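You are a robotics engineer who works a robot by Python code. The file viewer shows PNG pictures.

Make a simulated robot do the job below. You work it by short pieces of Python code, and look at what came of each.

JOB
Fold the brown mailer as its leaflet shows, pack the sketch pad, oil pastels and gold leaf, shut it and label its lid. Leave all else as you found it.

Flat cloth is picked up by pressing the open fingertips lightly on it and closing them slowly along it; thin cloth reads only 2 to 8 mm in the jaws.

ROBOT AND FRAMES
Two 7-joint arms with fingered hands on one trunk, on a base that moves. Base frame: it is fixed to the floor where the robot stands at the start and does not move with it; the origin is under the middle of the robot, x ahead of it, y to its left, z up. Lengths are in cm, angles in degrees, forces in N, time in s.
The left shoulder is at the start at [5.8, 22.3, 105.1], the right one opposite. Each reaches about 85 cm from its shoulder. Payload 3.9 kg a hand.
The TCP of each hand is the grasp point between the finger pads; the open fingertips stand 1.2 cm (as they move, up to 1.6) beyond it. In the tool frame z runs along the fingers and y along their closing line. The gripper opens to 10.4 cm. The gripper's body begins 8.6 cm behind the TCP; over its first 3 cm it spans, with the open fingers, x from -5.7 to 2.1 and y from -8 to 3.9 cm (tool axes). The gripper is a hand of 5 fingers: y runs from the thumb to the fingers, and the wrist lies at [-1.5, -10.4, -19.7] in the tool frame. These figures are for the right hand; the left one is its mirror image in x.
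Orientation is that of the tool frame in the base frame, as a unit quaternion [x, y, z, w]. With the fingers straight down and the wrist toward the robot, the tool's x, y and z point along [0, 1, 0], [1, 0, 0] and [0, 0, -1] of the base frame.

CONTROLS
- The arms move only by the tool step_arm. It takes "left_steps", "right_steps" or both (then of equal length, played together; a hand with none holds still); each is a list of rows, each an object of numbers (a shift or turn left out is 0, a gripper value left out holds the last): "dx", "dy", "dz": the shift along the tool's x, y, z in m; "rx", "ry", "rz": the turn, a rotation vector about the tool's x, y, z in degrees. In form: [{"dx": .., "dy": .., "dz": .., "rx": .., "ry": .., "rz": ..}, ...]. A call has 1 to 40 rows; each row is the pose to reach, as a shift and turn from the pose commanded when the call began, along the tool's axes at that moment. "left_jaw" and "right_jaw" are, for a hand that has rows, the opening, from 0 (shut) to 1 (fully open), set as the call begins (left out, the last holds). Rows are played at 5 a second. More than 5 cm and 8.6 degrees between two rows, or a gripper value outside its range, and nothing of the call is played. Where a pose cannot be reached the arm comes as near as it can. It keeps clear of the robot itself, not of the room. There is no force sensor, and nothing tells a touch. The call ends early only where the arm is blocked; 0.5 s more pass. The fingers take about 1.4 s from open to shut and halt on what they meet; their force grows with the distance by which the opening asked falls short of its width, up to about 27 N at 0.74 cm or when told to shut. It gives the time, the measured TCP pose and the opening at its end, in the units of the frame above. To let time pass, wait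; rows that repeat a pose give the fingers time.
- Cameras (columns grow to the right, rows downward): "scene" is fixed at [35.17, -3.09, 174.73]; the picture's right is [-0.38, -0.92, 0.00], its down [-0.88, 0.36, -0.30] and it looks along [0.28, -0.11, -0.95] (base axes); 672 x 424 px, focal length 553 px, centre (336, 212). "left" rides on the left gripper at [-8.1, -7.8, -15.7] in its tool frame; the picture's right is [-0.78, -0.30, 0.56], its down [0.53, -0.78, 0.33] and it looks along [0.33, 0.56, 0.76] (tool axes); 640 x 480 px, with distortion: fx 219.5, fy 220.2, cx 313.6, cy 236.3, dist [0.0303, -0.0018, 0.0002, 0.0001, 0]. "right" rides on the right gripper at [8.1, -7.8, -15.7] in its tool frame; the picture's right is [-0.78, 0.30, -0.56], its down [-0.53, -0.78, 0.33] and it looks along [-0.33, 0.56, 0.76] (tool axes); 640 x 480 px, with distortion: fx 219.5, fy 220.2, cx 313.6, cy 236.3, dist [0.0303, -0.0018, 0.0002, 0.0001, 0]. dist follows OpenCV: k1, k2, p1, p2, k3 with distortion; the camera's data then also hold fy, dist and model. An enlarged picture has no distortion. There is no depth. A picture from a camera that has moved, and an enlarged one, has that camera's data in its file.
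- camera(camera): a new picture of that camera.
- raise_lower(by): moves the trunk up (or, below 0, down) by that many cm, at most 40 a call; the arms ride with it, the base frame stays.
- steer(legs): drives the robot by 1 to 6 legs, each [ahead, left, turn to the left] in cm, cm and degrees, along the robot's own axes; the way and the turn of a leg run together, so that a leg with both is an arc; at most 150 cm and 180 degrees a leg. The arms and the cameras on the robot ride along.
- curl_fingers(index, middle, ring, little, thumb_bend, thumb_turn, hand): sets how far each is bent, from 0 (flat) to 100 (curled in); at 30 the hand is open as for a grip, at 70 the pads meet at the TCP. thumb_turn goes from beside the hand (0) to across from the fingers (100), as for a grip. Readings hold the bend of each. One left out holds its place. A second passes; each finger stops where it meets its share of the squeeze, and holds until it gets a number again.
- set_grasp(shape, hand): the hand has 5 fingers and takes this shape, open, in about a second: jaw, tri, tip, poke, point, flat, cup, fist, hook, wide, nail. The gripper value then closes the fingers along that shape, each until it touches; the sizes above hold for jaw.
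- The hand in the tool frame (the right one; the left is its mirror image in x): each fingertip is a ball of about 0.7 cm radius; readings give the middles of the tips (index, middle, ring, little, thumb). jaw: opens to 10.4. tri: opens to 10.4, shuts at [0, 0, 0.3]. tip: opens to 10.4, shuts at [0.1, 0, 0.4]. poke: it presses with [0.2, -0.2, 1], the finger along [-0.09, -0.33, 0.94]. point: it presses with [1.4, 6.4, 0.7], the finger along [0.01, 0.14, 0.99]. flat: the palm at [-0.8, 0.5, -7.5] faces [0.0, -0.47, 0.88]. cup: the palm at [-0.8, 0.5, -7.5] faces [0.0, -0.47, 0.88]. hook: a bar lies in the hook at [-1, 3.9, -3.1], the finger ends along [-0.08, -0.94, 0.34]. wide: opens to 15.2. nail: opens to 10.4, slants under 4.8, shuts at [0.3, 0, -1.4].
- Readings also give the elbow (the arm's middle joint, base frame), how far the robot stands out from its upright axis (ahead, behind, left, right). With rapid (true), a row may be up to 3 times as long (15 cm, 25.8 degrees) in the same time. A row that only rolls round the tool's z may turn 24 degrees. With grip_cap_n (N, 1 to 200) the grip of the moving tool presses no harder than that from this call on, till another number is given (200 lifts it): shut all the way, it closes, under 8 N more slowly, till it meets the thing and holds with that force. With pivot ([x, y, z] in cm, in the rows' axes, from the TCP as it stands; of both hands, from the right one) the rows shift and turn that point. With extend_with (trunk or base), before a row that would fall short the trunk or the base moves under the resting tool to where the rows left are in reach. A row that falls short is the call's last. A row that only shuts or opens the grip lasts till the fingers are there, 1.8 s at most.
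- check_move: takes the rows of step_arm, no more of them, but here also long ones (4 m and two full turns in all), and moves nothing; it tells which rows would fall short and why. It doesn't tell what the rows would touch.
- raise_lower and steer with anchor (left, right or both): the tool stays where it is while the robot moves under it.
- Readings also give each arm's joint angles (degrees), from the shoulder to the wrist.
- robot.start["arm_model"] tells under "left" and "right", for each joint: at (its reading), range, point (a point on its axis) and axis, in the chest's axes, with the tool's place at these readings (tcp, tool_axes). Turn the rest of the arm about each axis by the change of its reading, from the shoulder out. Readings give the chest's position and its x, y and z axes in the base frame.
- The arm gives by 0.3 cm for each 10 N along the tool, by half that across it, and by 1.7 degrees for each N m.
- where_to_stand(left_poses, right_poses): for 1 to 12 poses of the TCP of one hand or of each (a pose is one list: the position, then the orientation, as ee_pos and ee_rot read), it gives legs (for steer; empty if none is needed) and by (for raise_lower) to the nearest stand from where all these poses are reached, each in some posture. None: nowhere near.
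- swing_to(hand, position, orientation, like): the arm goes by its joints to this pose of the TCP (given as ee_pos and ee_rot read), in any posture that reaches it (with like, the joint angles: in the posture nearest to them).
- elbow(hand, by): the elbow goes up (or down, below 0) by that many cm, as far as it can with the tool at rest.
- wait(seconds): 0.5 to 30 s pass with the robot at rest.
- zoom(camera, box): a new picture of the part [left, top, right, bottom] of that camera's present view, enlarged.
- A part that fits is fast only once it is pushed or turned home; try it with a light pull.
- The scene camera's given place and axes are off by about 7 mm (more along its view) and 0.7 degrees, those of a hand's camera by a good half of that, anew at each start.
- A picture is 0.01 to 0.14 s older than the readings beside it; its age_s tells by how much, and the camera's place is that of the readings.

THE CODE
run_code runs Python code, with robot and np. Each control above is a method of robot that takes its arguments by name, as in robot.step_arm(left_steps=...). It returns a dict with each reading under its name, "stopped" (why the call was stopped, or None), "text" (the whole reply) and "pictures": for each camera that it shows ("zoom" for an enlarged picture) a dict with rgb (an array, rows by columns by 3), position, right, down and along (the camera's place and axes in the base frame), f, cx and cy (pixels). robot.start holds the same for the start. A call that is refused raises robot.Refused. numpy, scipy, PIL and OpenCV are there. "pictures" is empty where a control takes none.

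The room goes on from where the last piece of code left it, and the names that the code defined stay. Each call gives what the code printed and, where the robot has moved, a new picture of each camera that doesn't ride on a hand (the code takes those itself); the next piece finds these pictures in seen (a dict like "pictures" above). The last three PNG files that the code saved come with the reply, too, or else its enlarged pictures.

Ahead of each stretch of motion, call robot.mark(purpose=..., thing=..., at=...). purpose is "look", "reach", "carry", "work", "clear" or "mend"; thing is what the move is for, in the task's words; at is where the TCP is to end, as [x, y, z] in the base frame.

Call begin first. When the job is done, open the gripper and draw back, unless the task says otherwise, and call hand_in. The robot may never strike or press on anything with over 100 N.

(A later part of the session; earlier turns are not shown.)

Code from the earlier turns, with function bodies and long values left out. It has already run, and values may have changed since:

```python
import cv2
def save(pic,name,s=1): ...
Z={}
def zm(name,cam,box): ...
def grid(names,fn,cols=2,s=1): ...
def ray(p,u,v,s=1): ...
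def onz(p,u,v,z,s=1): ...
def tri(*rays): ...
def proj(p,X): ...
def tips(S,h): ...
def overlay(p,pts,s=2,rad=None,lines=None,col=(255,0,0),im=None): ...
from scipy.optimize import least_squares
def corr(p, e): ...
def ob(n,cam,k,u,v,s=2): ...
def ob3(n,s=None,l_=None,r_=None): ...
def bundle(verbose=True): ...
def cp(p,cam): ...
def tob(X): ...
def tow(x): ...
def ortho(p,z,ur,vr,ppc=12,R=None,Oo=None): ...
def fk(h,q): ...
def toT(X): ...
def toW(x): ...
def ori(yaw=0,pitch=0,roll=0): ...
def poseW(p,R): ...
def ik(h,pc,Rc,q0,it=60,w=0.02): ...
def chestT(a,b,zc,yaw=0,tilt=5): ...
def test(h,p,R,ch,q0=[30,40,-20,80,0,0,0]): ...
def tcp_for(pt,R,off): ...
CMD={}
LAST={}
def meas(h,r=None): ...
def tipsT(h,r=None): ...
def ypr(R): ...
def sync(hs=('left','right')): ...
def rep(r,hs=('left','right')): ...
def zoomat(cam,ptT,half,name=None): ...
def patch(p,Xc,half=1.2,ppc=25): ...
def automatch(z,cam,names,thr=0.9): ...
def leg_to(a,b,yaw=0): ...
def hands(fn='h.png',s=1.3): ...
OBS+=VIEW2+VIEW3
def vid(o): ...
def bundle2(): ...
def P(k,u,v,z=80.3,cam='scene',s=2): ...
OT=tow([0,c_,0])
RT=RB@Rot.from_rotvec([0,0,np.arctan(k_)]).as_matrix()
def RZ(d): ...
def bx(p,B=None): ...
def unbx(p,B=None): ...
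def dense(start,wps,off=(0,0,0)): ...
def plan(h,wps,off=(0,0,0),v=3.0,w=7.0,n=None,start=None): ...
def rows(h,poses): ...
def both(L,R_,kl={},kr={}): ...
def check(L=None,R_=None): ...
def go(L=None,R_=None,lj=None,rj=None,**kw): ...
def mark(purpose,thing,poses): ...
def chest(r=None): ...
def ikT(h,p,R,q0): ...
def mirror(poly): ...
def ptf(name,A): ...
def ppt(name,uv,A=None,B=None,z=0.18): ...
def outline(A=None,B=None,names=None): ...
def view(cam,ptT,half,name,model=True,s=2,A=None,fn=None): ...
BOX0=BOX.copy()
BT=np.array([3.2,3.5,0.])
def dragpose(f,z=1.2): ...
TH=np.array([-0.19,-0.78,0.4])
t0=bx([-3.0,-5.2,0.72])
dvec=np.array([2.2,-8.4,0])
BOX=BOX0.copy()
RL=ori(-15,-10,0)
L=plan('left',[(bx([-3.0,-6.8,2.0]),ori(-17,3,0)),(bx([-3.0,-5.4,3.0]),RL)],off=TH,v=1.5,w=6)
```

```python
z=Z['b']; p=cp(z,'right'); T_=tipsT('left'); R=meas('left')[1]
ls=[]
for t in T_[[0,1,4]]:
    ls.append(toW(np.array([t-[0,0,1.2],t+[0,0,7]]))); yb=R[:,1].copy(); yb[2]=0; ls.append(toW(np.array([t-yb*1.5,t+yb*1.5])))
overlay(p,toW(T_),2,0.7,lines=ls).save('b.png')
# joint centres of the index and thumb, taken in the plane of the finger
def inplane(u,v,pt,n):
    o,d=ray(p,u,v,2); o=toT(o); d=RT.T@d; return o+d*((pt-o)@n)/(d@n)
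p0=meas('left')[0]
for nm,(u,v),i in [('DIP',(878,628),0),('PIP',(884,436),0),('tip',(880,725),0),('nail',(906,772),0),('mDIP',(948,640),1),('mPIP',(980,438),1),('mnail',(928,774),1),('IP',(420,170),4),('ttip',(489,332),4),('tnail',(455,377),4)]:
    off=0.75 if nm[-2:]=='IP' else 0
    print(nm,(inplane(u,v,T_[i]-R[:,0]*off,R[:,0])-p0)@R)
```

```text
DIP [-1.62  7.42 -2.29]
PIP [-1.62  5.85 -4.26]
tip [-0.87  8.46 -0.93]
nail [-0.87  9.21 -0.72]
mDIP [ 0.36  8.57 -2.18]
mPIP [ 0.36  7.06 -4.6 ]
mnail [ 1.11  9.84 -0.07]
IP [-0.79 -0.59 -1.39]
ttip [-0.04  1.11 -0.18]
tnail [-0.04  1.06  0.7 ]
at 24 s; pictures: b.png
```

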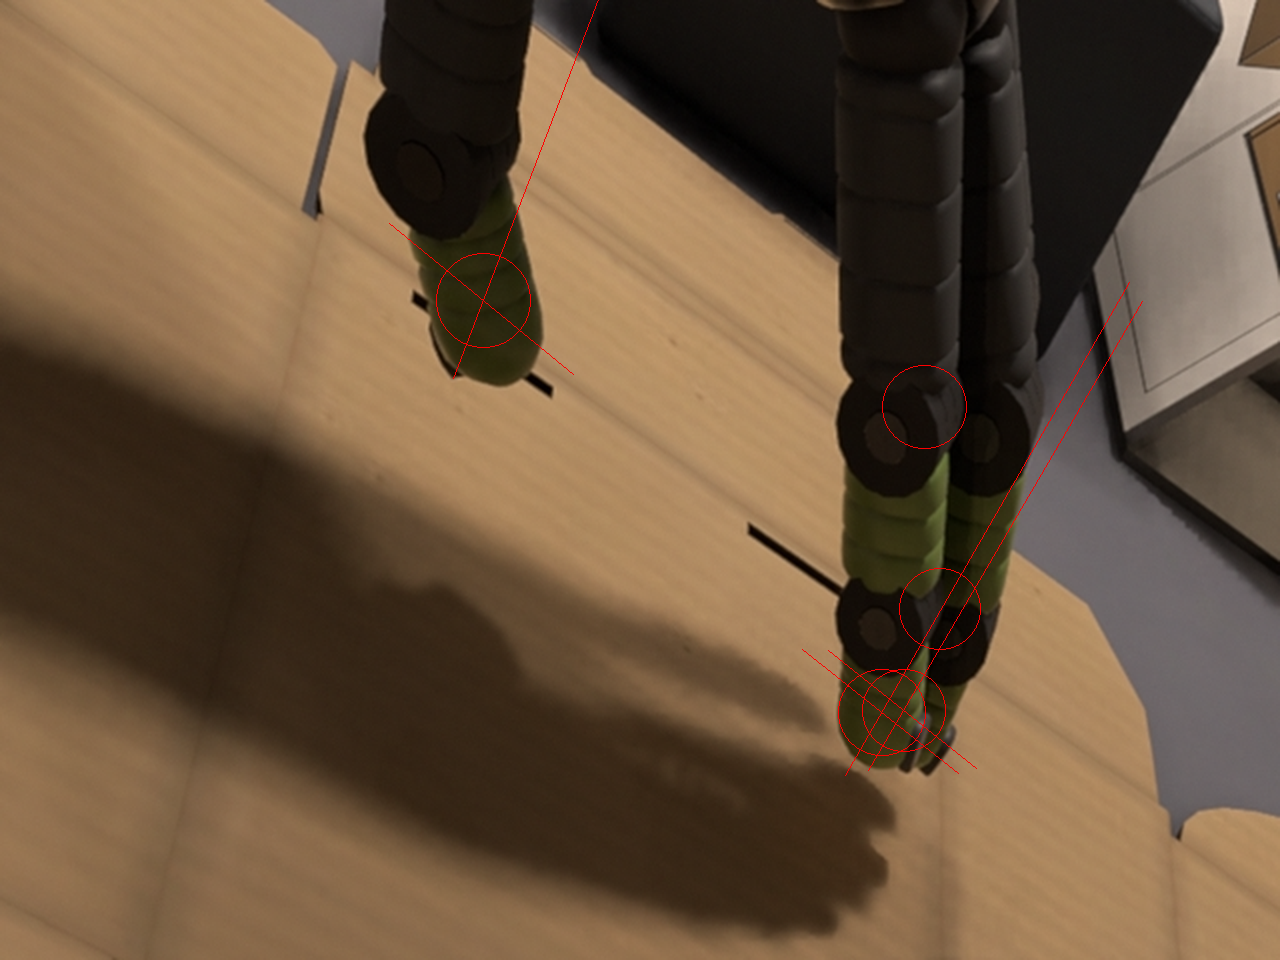

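```python
robot.mark(purpose='reach',thing='brown mailer floor panel',at=list(toW(CMD['left'][0])))
rep(robot.curl_fingers(hand='left',middle=6,ring=10),['left'])
ft=np.array(LAST['r']['left_fingertips']); print(ft)
RL=ori(-15,-14,0)
print((ft@RL.T).round(2))
LI=ft[0].copy()
lowest=(ft@RL.T)[:3,2].min(); dz=(RL@LI)[2]-lowest
t0=bx([-1.0,1.9,0.88+dz-0.45]); t0[2]-=0.1
L=plan('left',[(t0+[0,0,1.0],RL),(t0,RL)],off=LI,v=0.8,w=5)
mark('reach','brown mailer floor panel',L); go(L)
print(np.array([unbx(t) for t in tipsT('left')]),LAST['r']['left_bend'])
view('right',bx([-3,-1,2]),60,'b',model=False);
```

```text
t 25.0
left [-2.75  7.36  3.44] [-15.  -10.3   0. ] w 5.94 err [-0.27 -0.23  0.18] 0.3deg q [ 44.  12. -47.  99.  23. -95.  37.] elb [-29. -15.  13.]
[[-0.87  8.36 -1.09]
 [ 1.15  9.85 -1.08]
 [ 3.03  8.59 -1.33]
 [ 4.84  6.82 -2.79]
 [ 0.    0.9  -0.37]]
[[ 3.01  7.86 -0.96]
 [ 1.43  9.78 -1.34]
 [-0.69  9.15 -0.79]
 [-2.79  8.3   1.06]
 [ 0.25  0.93  0.14]]
t 26.5
left [-3.12  5.72  1.86] [-14.9 -13.9   0. ] w 6.16 err [-0.13 -0.27  0.19] 0.1deg q [ 42.  12. -47.  99.  25. -97.  37.] elb [-29. -16.  12.]
right [35.55 12.24  8.2 ] [64.7  5.   0.4] w 6.15 err [-0.09  0.02 -0.11] 0.4deg q [ 55.  55. -44.  70. 103. -75. -64.] elb [ 47. -22.  26.]
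[[-1.13  1.62  0.9 ]
 [-2.77  3.55  0.76]
 [-4.91  2.62  1.08]
 [-6.94  1.61  2.93]
 [-3.42 -5.72  1.9 ]] [12.0, 5.0, 10.0, 11.0, 87.0, 89.0]
at 27 s; pictures: scene, b.png
```

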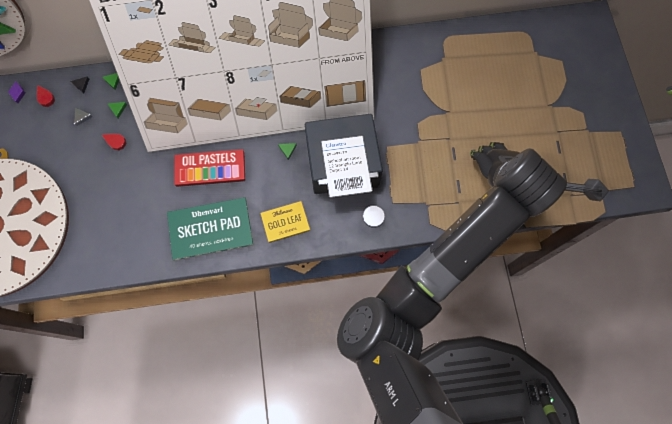

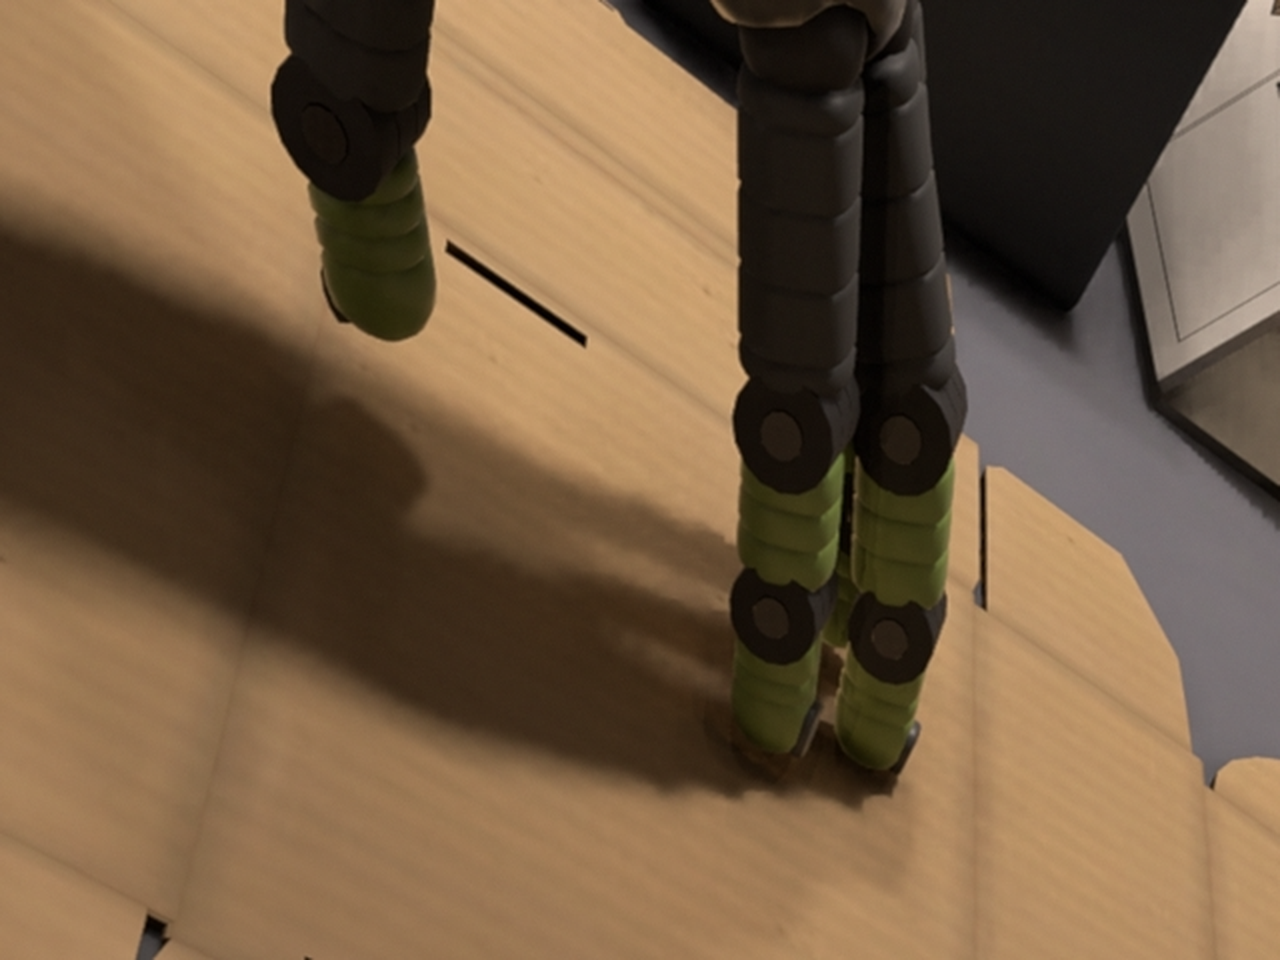

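```python
BOX0=BOX.copy(); pin=unbx(t0); pin[2]-=0.2
def dragpose(f):
    B=BOX0+(BT-BOX0)*f; return bx(pin,B),ori(-15+B[2]-BOX0[2],-14),B
p,R,B=dragpose(0.35)
L=plan('left',[(dragpose(0)[0],RL)],off=LI,n=1)
L+=plan('left',[(p,R)],off=LI,v=1.0,start=L[-1])
mark('work','brown mailer: slide it to the table edge',L); go(L)
BOX=B; print(np.array([unbx(t) for t in tipsT('left')]),LAST['r']['left_bend'])
view('left',bx([8,0,0]),170,'a');
```

```text
t 28.3
left [-2.08  2.88  1.78] [-14.1 -13.1  -0.2] w 6.17 err [-0.07 -0.08  0.31] 1.1deg q [ 42.  14. -53. 104.  25. -98.  44.] elb [-29. -16.  12.]
right [35.62 12.15  8.23] [64.7  5.   0.2] w 6.16 err [-0.03 -0.07 -0.08] 0.4deg q [ 55.  55. -44.  69. 103. -75. -64.] elb [ 47. -22.  26.]
[[-0.99  1.81  0.95]
 [-2.66  3.6   0.55]
 [-4.76  2.84  1.12]
 [-6.81  1.83  2.93]
 [-3.46 -5.42  1.89]] [12.0, 6.0, 10.0, 11.0, 85.0, 88.0]
at 28 s; pictures: scene, a.png
```

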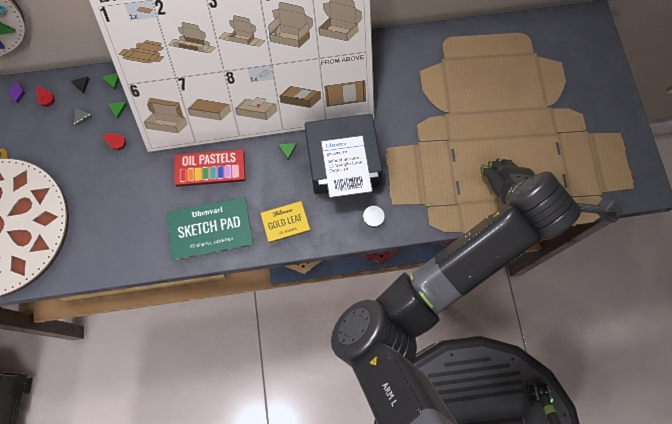

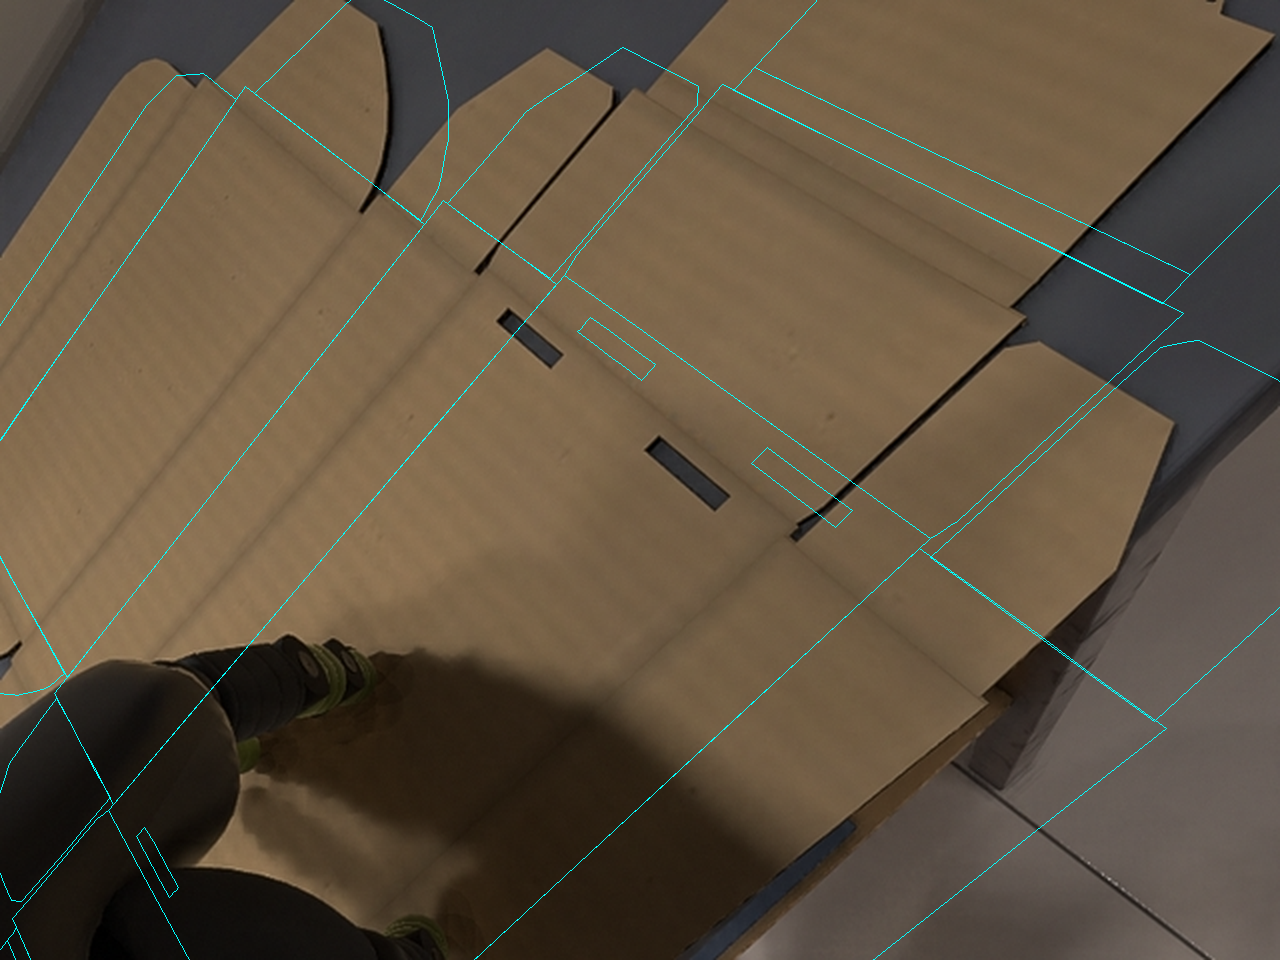

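```python
BOXI=BOX0.copy()
REFS=[cp(Z[k],'scene') for k in []]
for o in OBS:
    if o[1]=='scene' and o[0][0] in 'BR' and not any(q['rgb'] is o[2]['rgb'] for q in REFS): REFS.append(cp(o[2],'scene'))
def bpatch(p,uv,B,half,ppc=25):
    g=np.arange(-half,half+1e-6,1/ppc); uu,vv=np.meshgrid(g,g)
    Xw=toW(bx(np.c_[uv[0]+uu.ravel(),uv[1]+vv.ravel(),np.full(uu.size,0.18)],B))
    if ((Xw-p['position'])@p['along']).min()<1: return None
    q=proj(p,Xw).astype(np.float32)-0.5; Hh,Ww=p['rgb'].shape[:2]
    if q.min()<1 or q[:,0].max()>Ww-2 or q[:,1].max()>Hh-2: return None
    return cv2.remap(p['rgb'],q[:,0].reshape(uu.shape),q[:,1].reshape(uu.shape),cv2.INTER_CUBIC).astype(np.float32)
FEAT=[(s*9.7,v) for s in (1,-1) for v in (4.46,1.92,-1.92,-4.46)]+[(s*21.84,v) for s in (1,-1) for v in (5.49,-5.49)]+[(s*13.82,21.05) for s in (1,-1)]+[(s*9.28,23.2) for s in (1,-1)]
def fitbox(z,cam,B=None,feats=FEAT,thr=0.88,srch=1.0):
    B=BOX if B is None else B; p=cp(z,cam); src=[];dst=[]
    for uv in feats:
        A=next((a for a in (bpatch(q,uv,BOXI,0.7) for q in REFS) if a is not None),None); Bp=bpatch(p,uv,B,0.7+srch)
        if A is None or Bp is None: continue
        m=cv2.matchTemplate(Bp,A,cv2.TM_CCOEFF_NORMED); j,i=np.unravel_index(m.argmax(),m.shape)
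        if m.max()<thr: continue
        d=(np.array([i,j])-(m.shape[0]-1)/2)/25; src.append(uv); dst.append(bx([uv[0]+d[0],uv[1]+d[1],0],B)[:2])
    src=np.array(src);dst=np.array(dst)
    if len(src)<2: print('too few',len(src)); return None
    s=least_squares(lambda x:(bx(np.c_[src,0*src[:,0]],x)[:,:2]-dst).ravel(),B,loss='soft_l1',f_scale=0.05)
    print(cam,'fit',s.x,'n',len(src),'max res %.2f'%np.abs(s.fun).max()); return s.x
BOX=BOX0+[0,-0.35,0]
b1=fitbox(zoomat('scene',bx([0,8,0]),150),'scene'); b2=fitbox(zoomat('right',bx([12,5,0]),110),'right'); b3=fitbox(zoomat('left',bx([12,5,0]),200),'left')
BOX=b1
z=zoomat('right',bx([12,-10,0]),70,'b')
ortho(cp(z,'right'),0.0,(2,28),(-6,10),45,RT,OT).save('b.png')
z=zoomat('left',bx([10,-10,0]),120,'a')
ortho(cp(z,'left'),0.0,(0,22),(-6,10),45,RT,OT).save('a.png')
```

```text
scene fit [ 0.73 11.59 -4.17] n 15 max res 0.03
right fit [ 0.58 11.72 -4.35] n 6 max res 0.04
left fit [ 0.64 11.77 -4.25] n 6 max res 0.26
at 28 s; pictures: b.png, a.png
```

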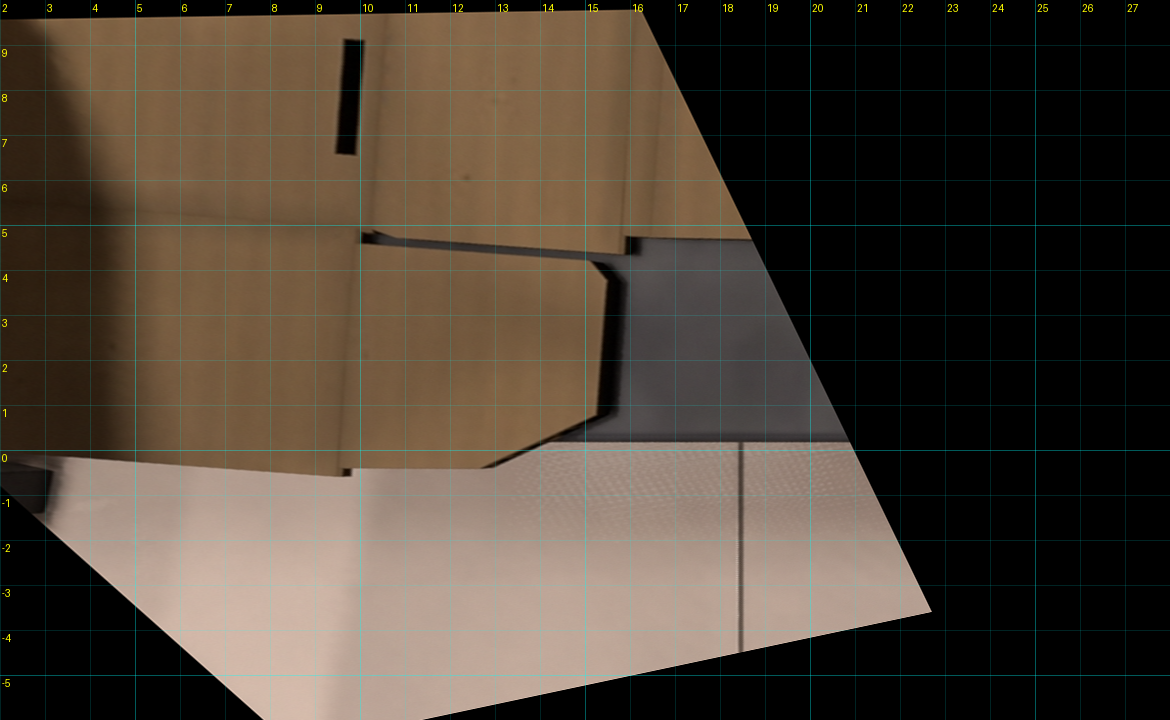

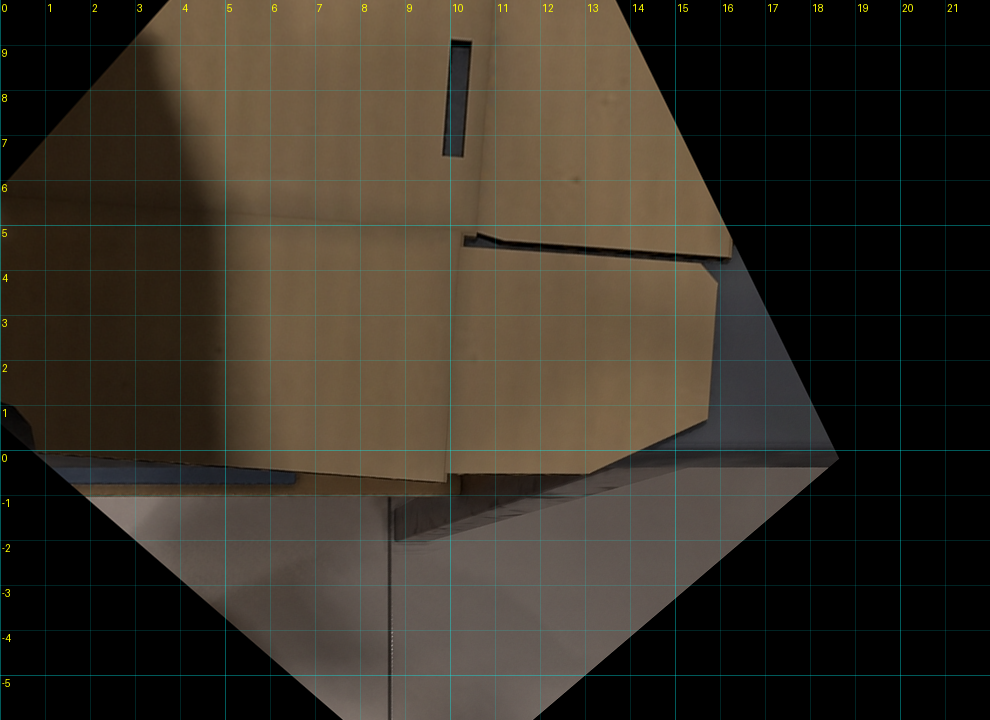

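```python
BOX=np.array([0.68,11.66,-4.2])
def spheres(h,ft=None):
    ft=np.array(LAST['r'][h+'_fingertips'] if ft is None else ft); s=1 if h=='right' else -1
    S_=[('t%d'%i,ft[i],0.8) for i in range(5)]
    for i,x in enumerate([0.9,-1.1,-3.0,-4.7]):
        m=np.array([s*x,2.7,-7.4]); S_+=[('k%d'%i,m,1.3),('f%d'%i,(m+ft[i])/2,1.0)]
    tb=np.array([s*1.0,-3.2,-10.0]); S_+=[('tb',tb,2.2),('tm',(tb+ft[4])/2,1.4)]
    S_+=[('palm',np.array([s*-1.5,-1.5,-10]),2.8),('w0',np.array([s*-1.5,-6,-14.2]),3.6),('w',np.array([s*-1.5,-10.4,-19.7]),5.2),('cam',np.array([s*8.5,-8.6,-16.8]),2.6),('stalk',np.array([s*4,-8,-16]),1.2)]
    return S_
def boxd(p,lo,hi): 
    d=np.maximum(np.array(lo)-p,p-np.array(hi)); return np.linalg.norm(np.maximum(d,0))+min(d.max(),0)
OBST={'table':([-130,0.1,-3],[29.6,43.5,0]),'printer':([-35,11.3,0],[-23,23.6,7.5]),'label':([-32.8,8.2,7.3],[-25.4,12,7.5]),'wall':([-200,43.5,-80],[200,60,100])}
def clear(h,poses,ft=None,other=None):
    S_=spheres(h,ft); out={}
    for k,(p,R) in enumerate(poses):
        for n,c,rad in S_:
            x=p+R@c
            for on,(lo,hi) in OBST.items():
                d=boxd(x,lo,hi)-rad
                if d<out.get(on,(99,))[0]: out[on]=(round(d,1),n,k)
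            if x[0]<-20:
                d=(23.9+0.62*x[2]-x[1])*0.85-rad
                if d<out.get('leaflet',(99,))[0]: out['leaflet']=(round(d,1),n,k)
            oh='left' if h=='right' else 'right'; p2,R2=other[k] if other else CMD[oh]
            for n2,c2,r2 in spheres(oh):
                d=np.linalg.norm(x-p2-R2@c2)-rad-r2
                if d<out.get('hand',(99,))[0]: out['hand']=(round(d,1),n,n2,k)
    print(h,{k:tuple(float(a) if isinstance(a,np.floating) else a for a in v) for k,v in out.items() if v[0]<6})
MID=np.array(LAST['r']['right_fingertips'][1]); print(LAST['r']['right_fingertips'])
RF=ori(17,17)
print((np.array(LAST['r']['right_fingertips'])-MID)@RF.T)
RL=ori(-22,-6); pL=bx([-2.5,2.0,2.6])
L,R_=both([(CMD['left'][0]+[0,0.5,1.6],CMD['left'][1]),(pL+[0,-2,1.0],RL),(pL,RL)],[([20,3,9],ori(45,10)),([11,-4,3],ori(25,15)),([6.6,-2.5,-1.4],RF)],dict(v=1.5),dict(off=MID,v=3.5))
clear('right',R_,other=L); check(L,R_)
```

```text
[[1.07, 9.38, -2.1], [-1.08, 10.54, -1.98], [-3.28, 9.84, -2.36], [-5.53, 7.39, -3.38], [5.32, 3.13, -3.91]]
[[-1.72 -1.72 -0.22]
 [ 0.    0.    0.  ]
 [ 2.33 -0.1   0.16]
 [ 5.26 -1.97  0.42]
 [-3.88 -9.19 -0.32]]
right {'table': (1.8, 't1', 11)}
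12 rows: every row is in reach
left fingertips at the last pose, as now bent (base frame): [[66.5, -49.7, 83.0], [69.1, -48.4, 82.7], [69.1, -46.6, 83.1], [69.0, -44.3, 84.8], [61.0, -44.4, 83.0]]
right fingertips at the last pose, as now bent (base frame): [[41.3, -45.9, 78.5], [42.6, -48.0, 78.8], [41.8, -50.3, 78.9], [39.3, -52.6, 79.2], [34.7, -41.9, 78.4]]
at 28 s; pictures: scene
```

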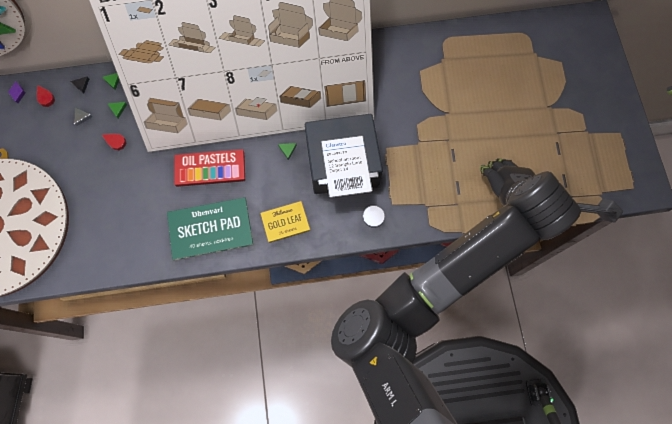

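```python
first=(CMD['left'][0]+[0,0.3,1.7],CMD['left'][1])
n=len(R_)
L=[first]+plan('left',[(pL+[0,-2,0.9],RL),(pL,RL)],n=n-1,start=first)
mark('reach','brown mailer front wall',R_); go(L,R_,lj=0.05)
L=plan('left',[(bx([-2.5,2.0,1.2]),RL)],v=0.7)
mark('reach','brown mailer floor panel',L); go(L)
print(LAST['r']['left_fingertips'],np.array([unbx(t) for t in tipsT('left')])); print(tipsT('right'))
view('right',[7,0,0],90,'b'); view('left',[7,1,0],130,'a');
```

```text
t 32.4
left [-1.66 13.59  2.56] [-21.7  -6.2   0.2] w 0.52 err [ 0.01 -0.25 -0.04] 0.4deg q [ 50.  11. -50.  85.  28. -82.  28.] elb [-28. -13.  15.]
right [  8.17 -11.73  -6.24] [17.1 17.1  0.3] w 6.16 err [-0.17  0.17  0.14] 0.3deg q [-12.  36. -46. 131. -26. -54.  50.] elb [ 39. -44.   9.]
t 33.6
left [-1.7  13.74  1.43] [-21.7  -5.9   0.2] w 0.52 err [-0.03 -0.1   0.23] 0.4deg q [ 49.  11. -50.  84.  27. -80.  28.] elb [-28. -13.  15.]
right [  8.19 -11.74  -6.24] [17.1 17.1  0.3] w 6.14 err [-0.15  0.17  0.14] 0.3deg q [-12.  36. -46. 131. -26. -54.  50.] elb [ 39. -44.   9.]
[[-0.52, 0.94, 0.38], [1.07, 0.99, 0.37], [2.68, 0.96, 0.22], [4.23, 1.31, -1.24], [-0.02, -0.99, 0.36]] [[-1.76  2.6   0.95]
 [-3.26  3.13  0.96]
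 [-4.8   3.6   1.12]
 [-6.12  4.54  2.54]
 [-2.81  0.92  1.17]]
[[  4.73  -4.07  -1.47]
 [  6.45  -2.34  -1.26]
 [  8.79  -2.44  -1.11]
 [ 11.72  -4.3   -0.86]
 [  2.72 -11.49  -1.59]]
at 34 s; pictures: scene, b.png, a.png
```

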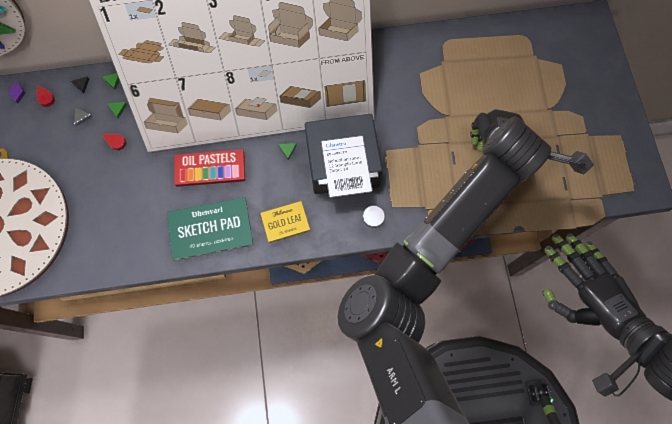

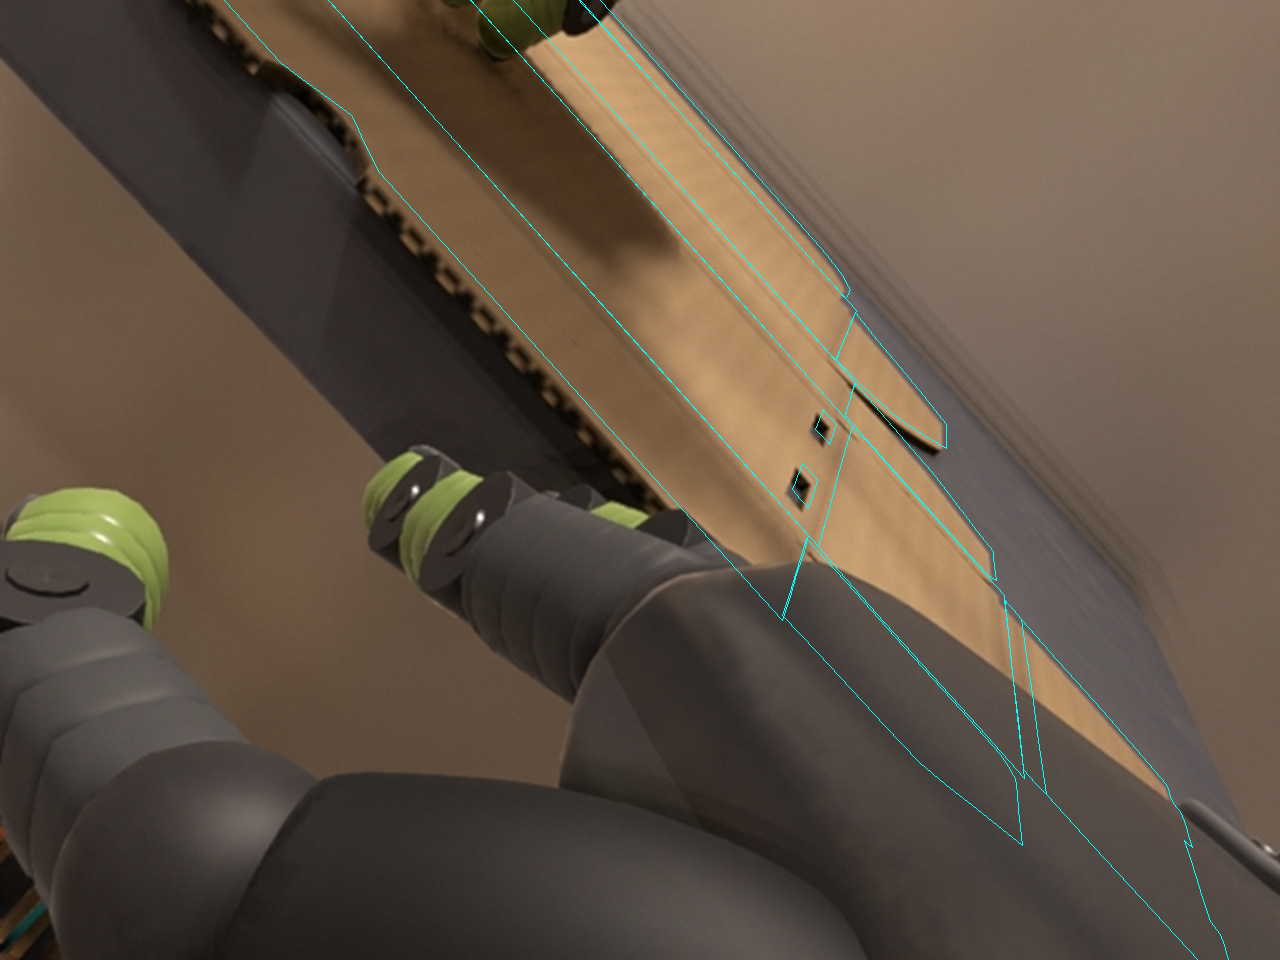

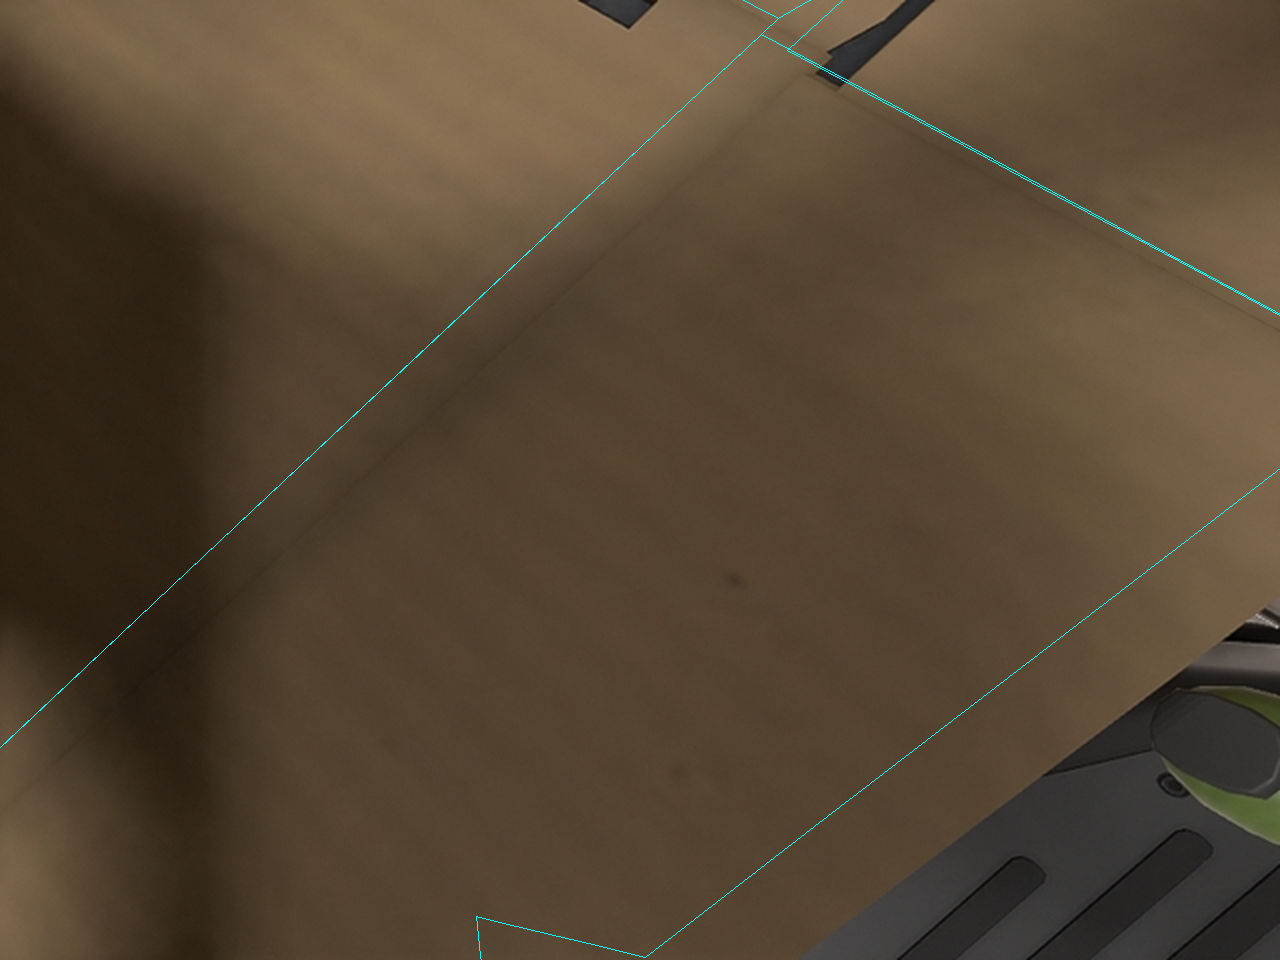

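```python
BOX=BOX+[0,-0.5,0]
b1=fitbox(zoomat('scene',bx([0,8,0]),150),'scene'); b3=fitbox(zoomat('left',bx([12,5,0]),200),'left')
BOX=b1
def wallF(th,u,r,n):  # point at radius r up the front wall, n outside of it
    t=np.radians(th); return bx([u,-6.08-r*np.cos(t)-n*np.sin(t),0.1+r*np.sin(t)-n*np.cos(t)])
for th in [0,15,30,60,90,115]: print(th,wallF(th,6.6,4.5,0.85))
print(bx([6.6,-11.57,0]),bx([9,-11.57,0]))
```

```text
scene fit [ 0.64 11.07 -4.09] n 12 max res 0.05
left fit [ 0.58 11.22 -4.21] n 6 max res 0.23
0 [ 6.47  0.05 -0.75]
15 [ 6.47 -0.02  0.44]
30 [6.48 0.23 1.61]
60 [6.58 1.56 3.57]
90 [6.73 3.69 4.6 ]
115 [6.87 5.67 4.54]
[ 6.4  -0.94  0.  ] [ 8.79 -1.11  0.  ]
at 34 s; pictures: 140_zoom.png, 142_zoom.png
```

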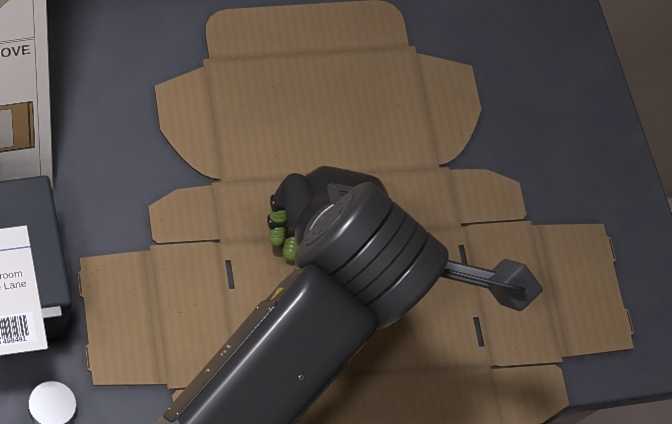

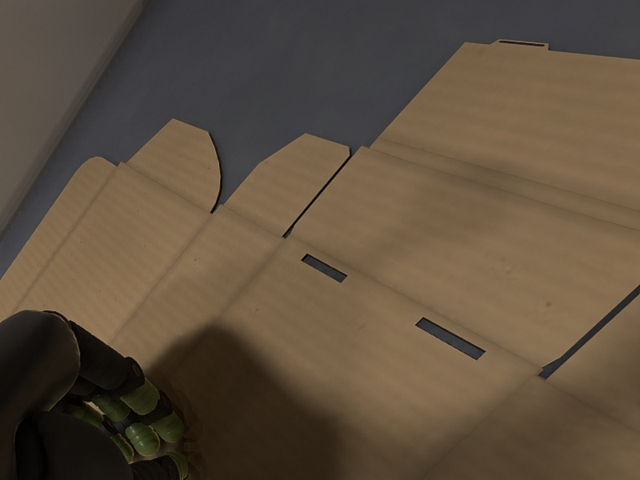

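```python
W=[([6.6,-1.0,-1.2],RF),([6.6,-1.0,0.5],RF),([6.6,-0.6,1.25],RF)]+[(wallF(t,6.6,4.5,0.85),RF) for t in (33,42,51,60)]
R_=plan('right',W,off=MID,v=0.7)
clear('right',R_); mark('work','brown mailer front wall',R_); go(None,R_)
ANG={'F':60}
view('right',bx([5,-6,2]),130,'b'); view('left',bx([8,-4,1]),200,'a');
```

```text
right {'table': (0.3, 't1', 2)}
t 36.6
left [-1.54 13.91  2.04] [-21.7  -5.5   0.1] w 0.47 err [0.12 0.07 0.84] 0.6deg q [ 50.  11. -50.  85.  28. -80.  28.] elb [-28. -13.  15.]
right [ 8.47 -8.09 -1.55] [16.8 17.1  0.3] w 6.13 err [ 0.15 -0.25 -0.15] 0.3deg q [ -3.  35. -44. 136. -14. -63.  44.] elb [ 39. -40.   8.]
at 37 s; pictures: scene, b.png, a.png
```

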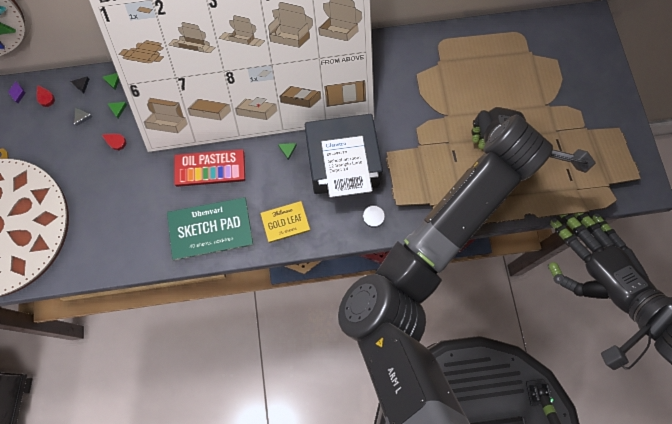

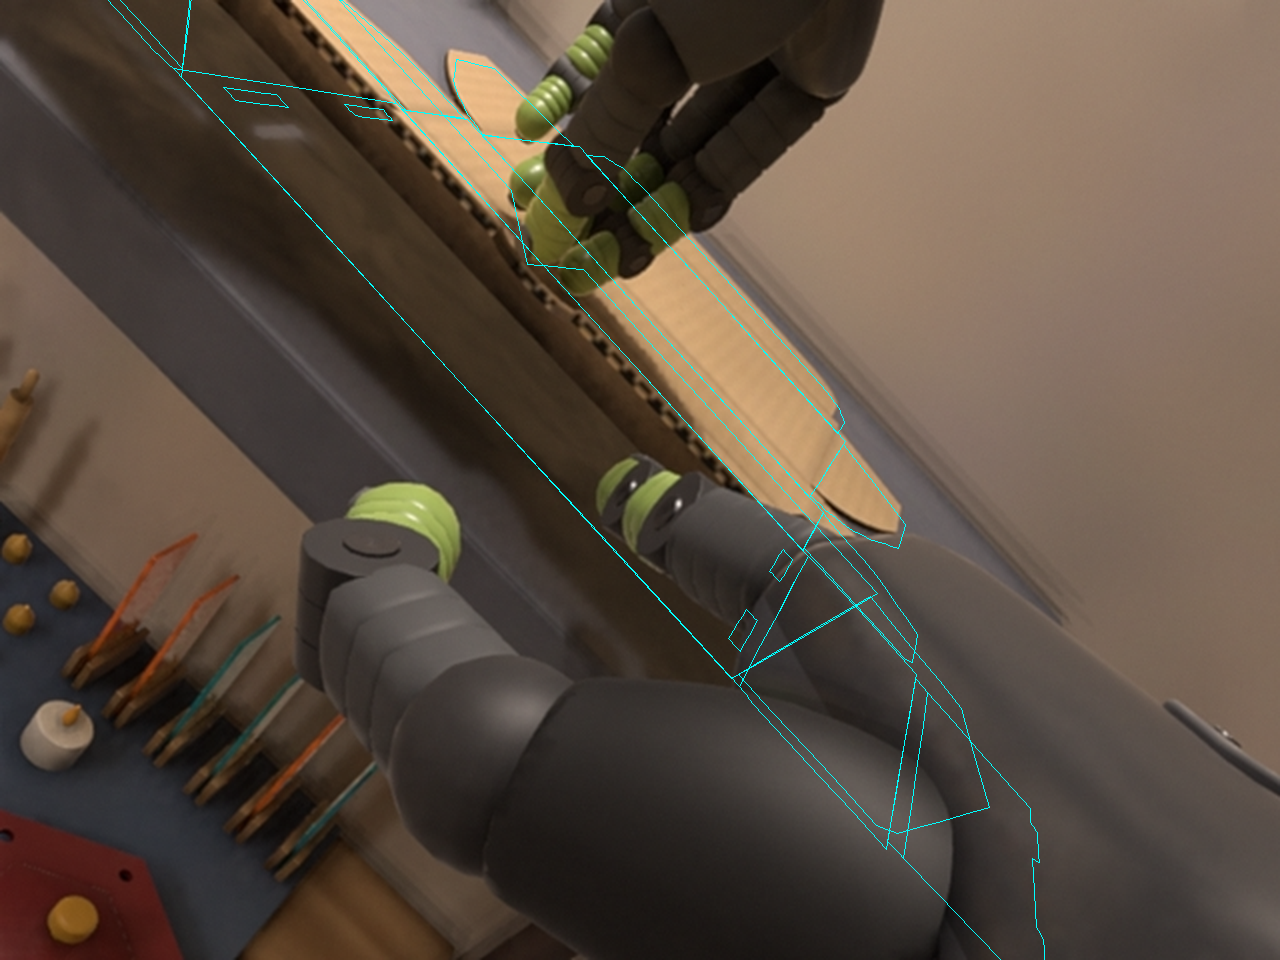

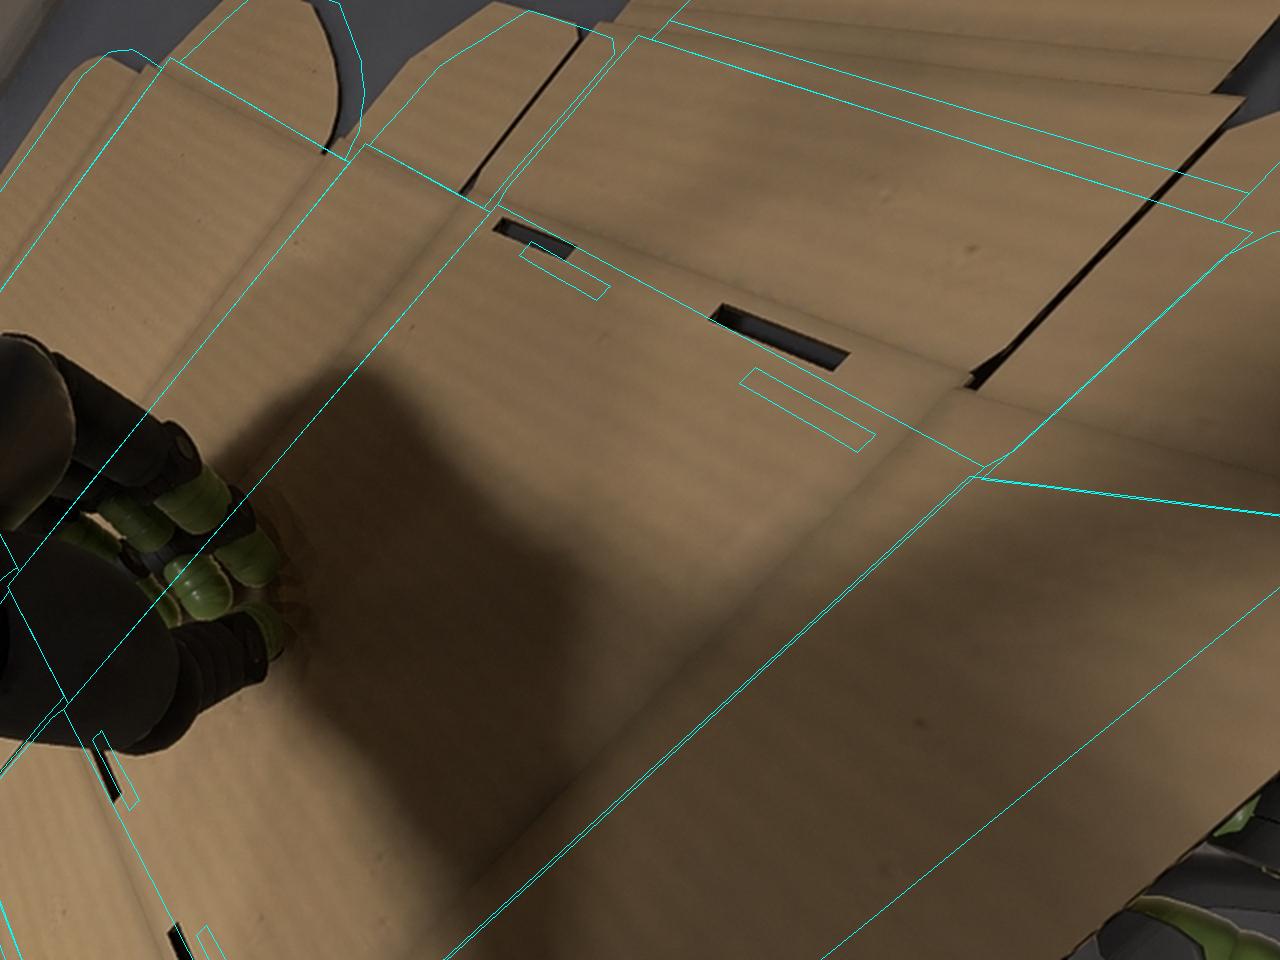

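```python
z=zoomat('scene',bx([8,-3,0]),84,'s1'); save(z,'a.png',2)
Z['left']=robot.camera(camera='left')['pictures']['left']; save(Z['left'],'b.png',2)
print(tipsT('right'),LAST['r']['right_bend'],LAST['r']['right_fingertips']); print(tipsT('left'))
```

```text
[[ 5.05 -0.4   3.22]
 [ 6.88  1.25  3.14]
 [ 9.19  0.98  3.23]
 [12.03 -0.66  3.82]
 [ 2.86 -7.73  3.06]] [1.0, 1.0, 2.0, 1.0, 97.0, 25.0] [[1.07, 9.38, -2.1], [-1.16, 10.36, -1.73], [-3.3, 9.5, -2.1], [-5.53, 7.39, -3.38], [5.29, 3.23, -3.8]]
[[-0.54 14.63  1.4 ]
 [-2.19 15.18  1.58]
 [-3.69 15.76  1.73]
 [-4.95 16.79  3.15]
 [-1.84 13.21  1.87]]
at 37 s; pictures: a.png, b.png
```

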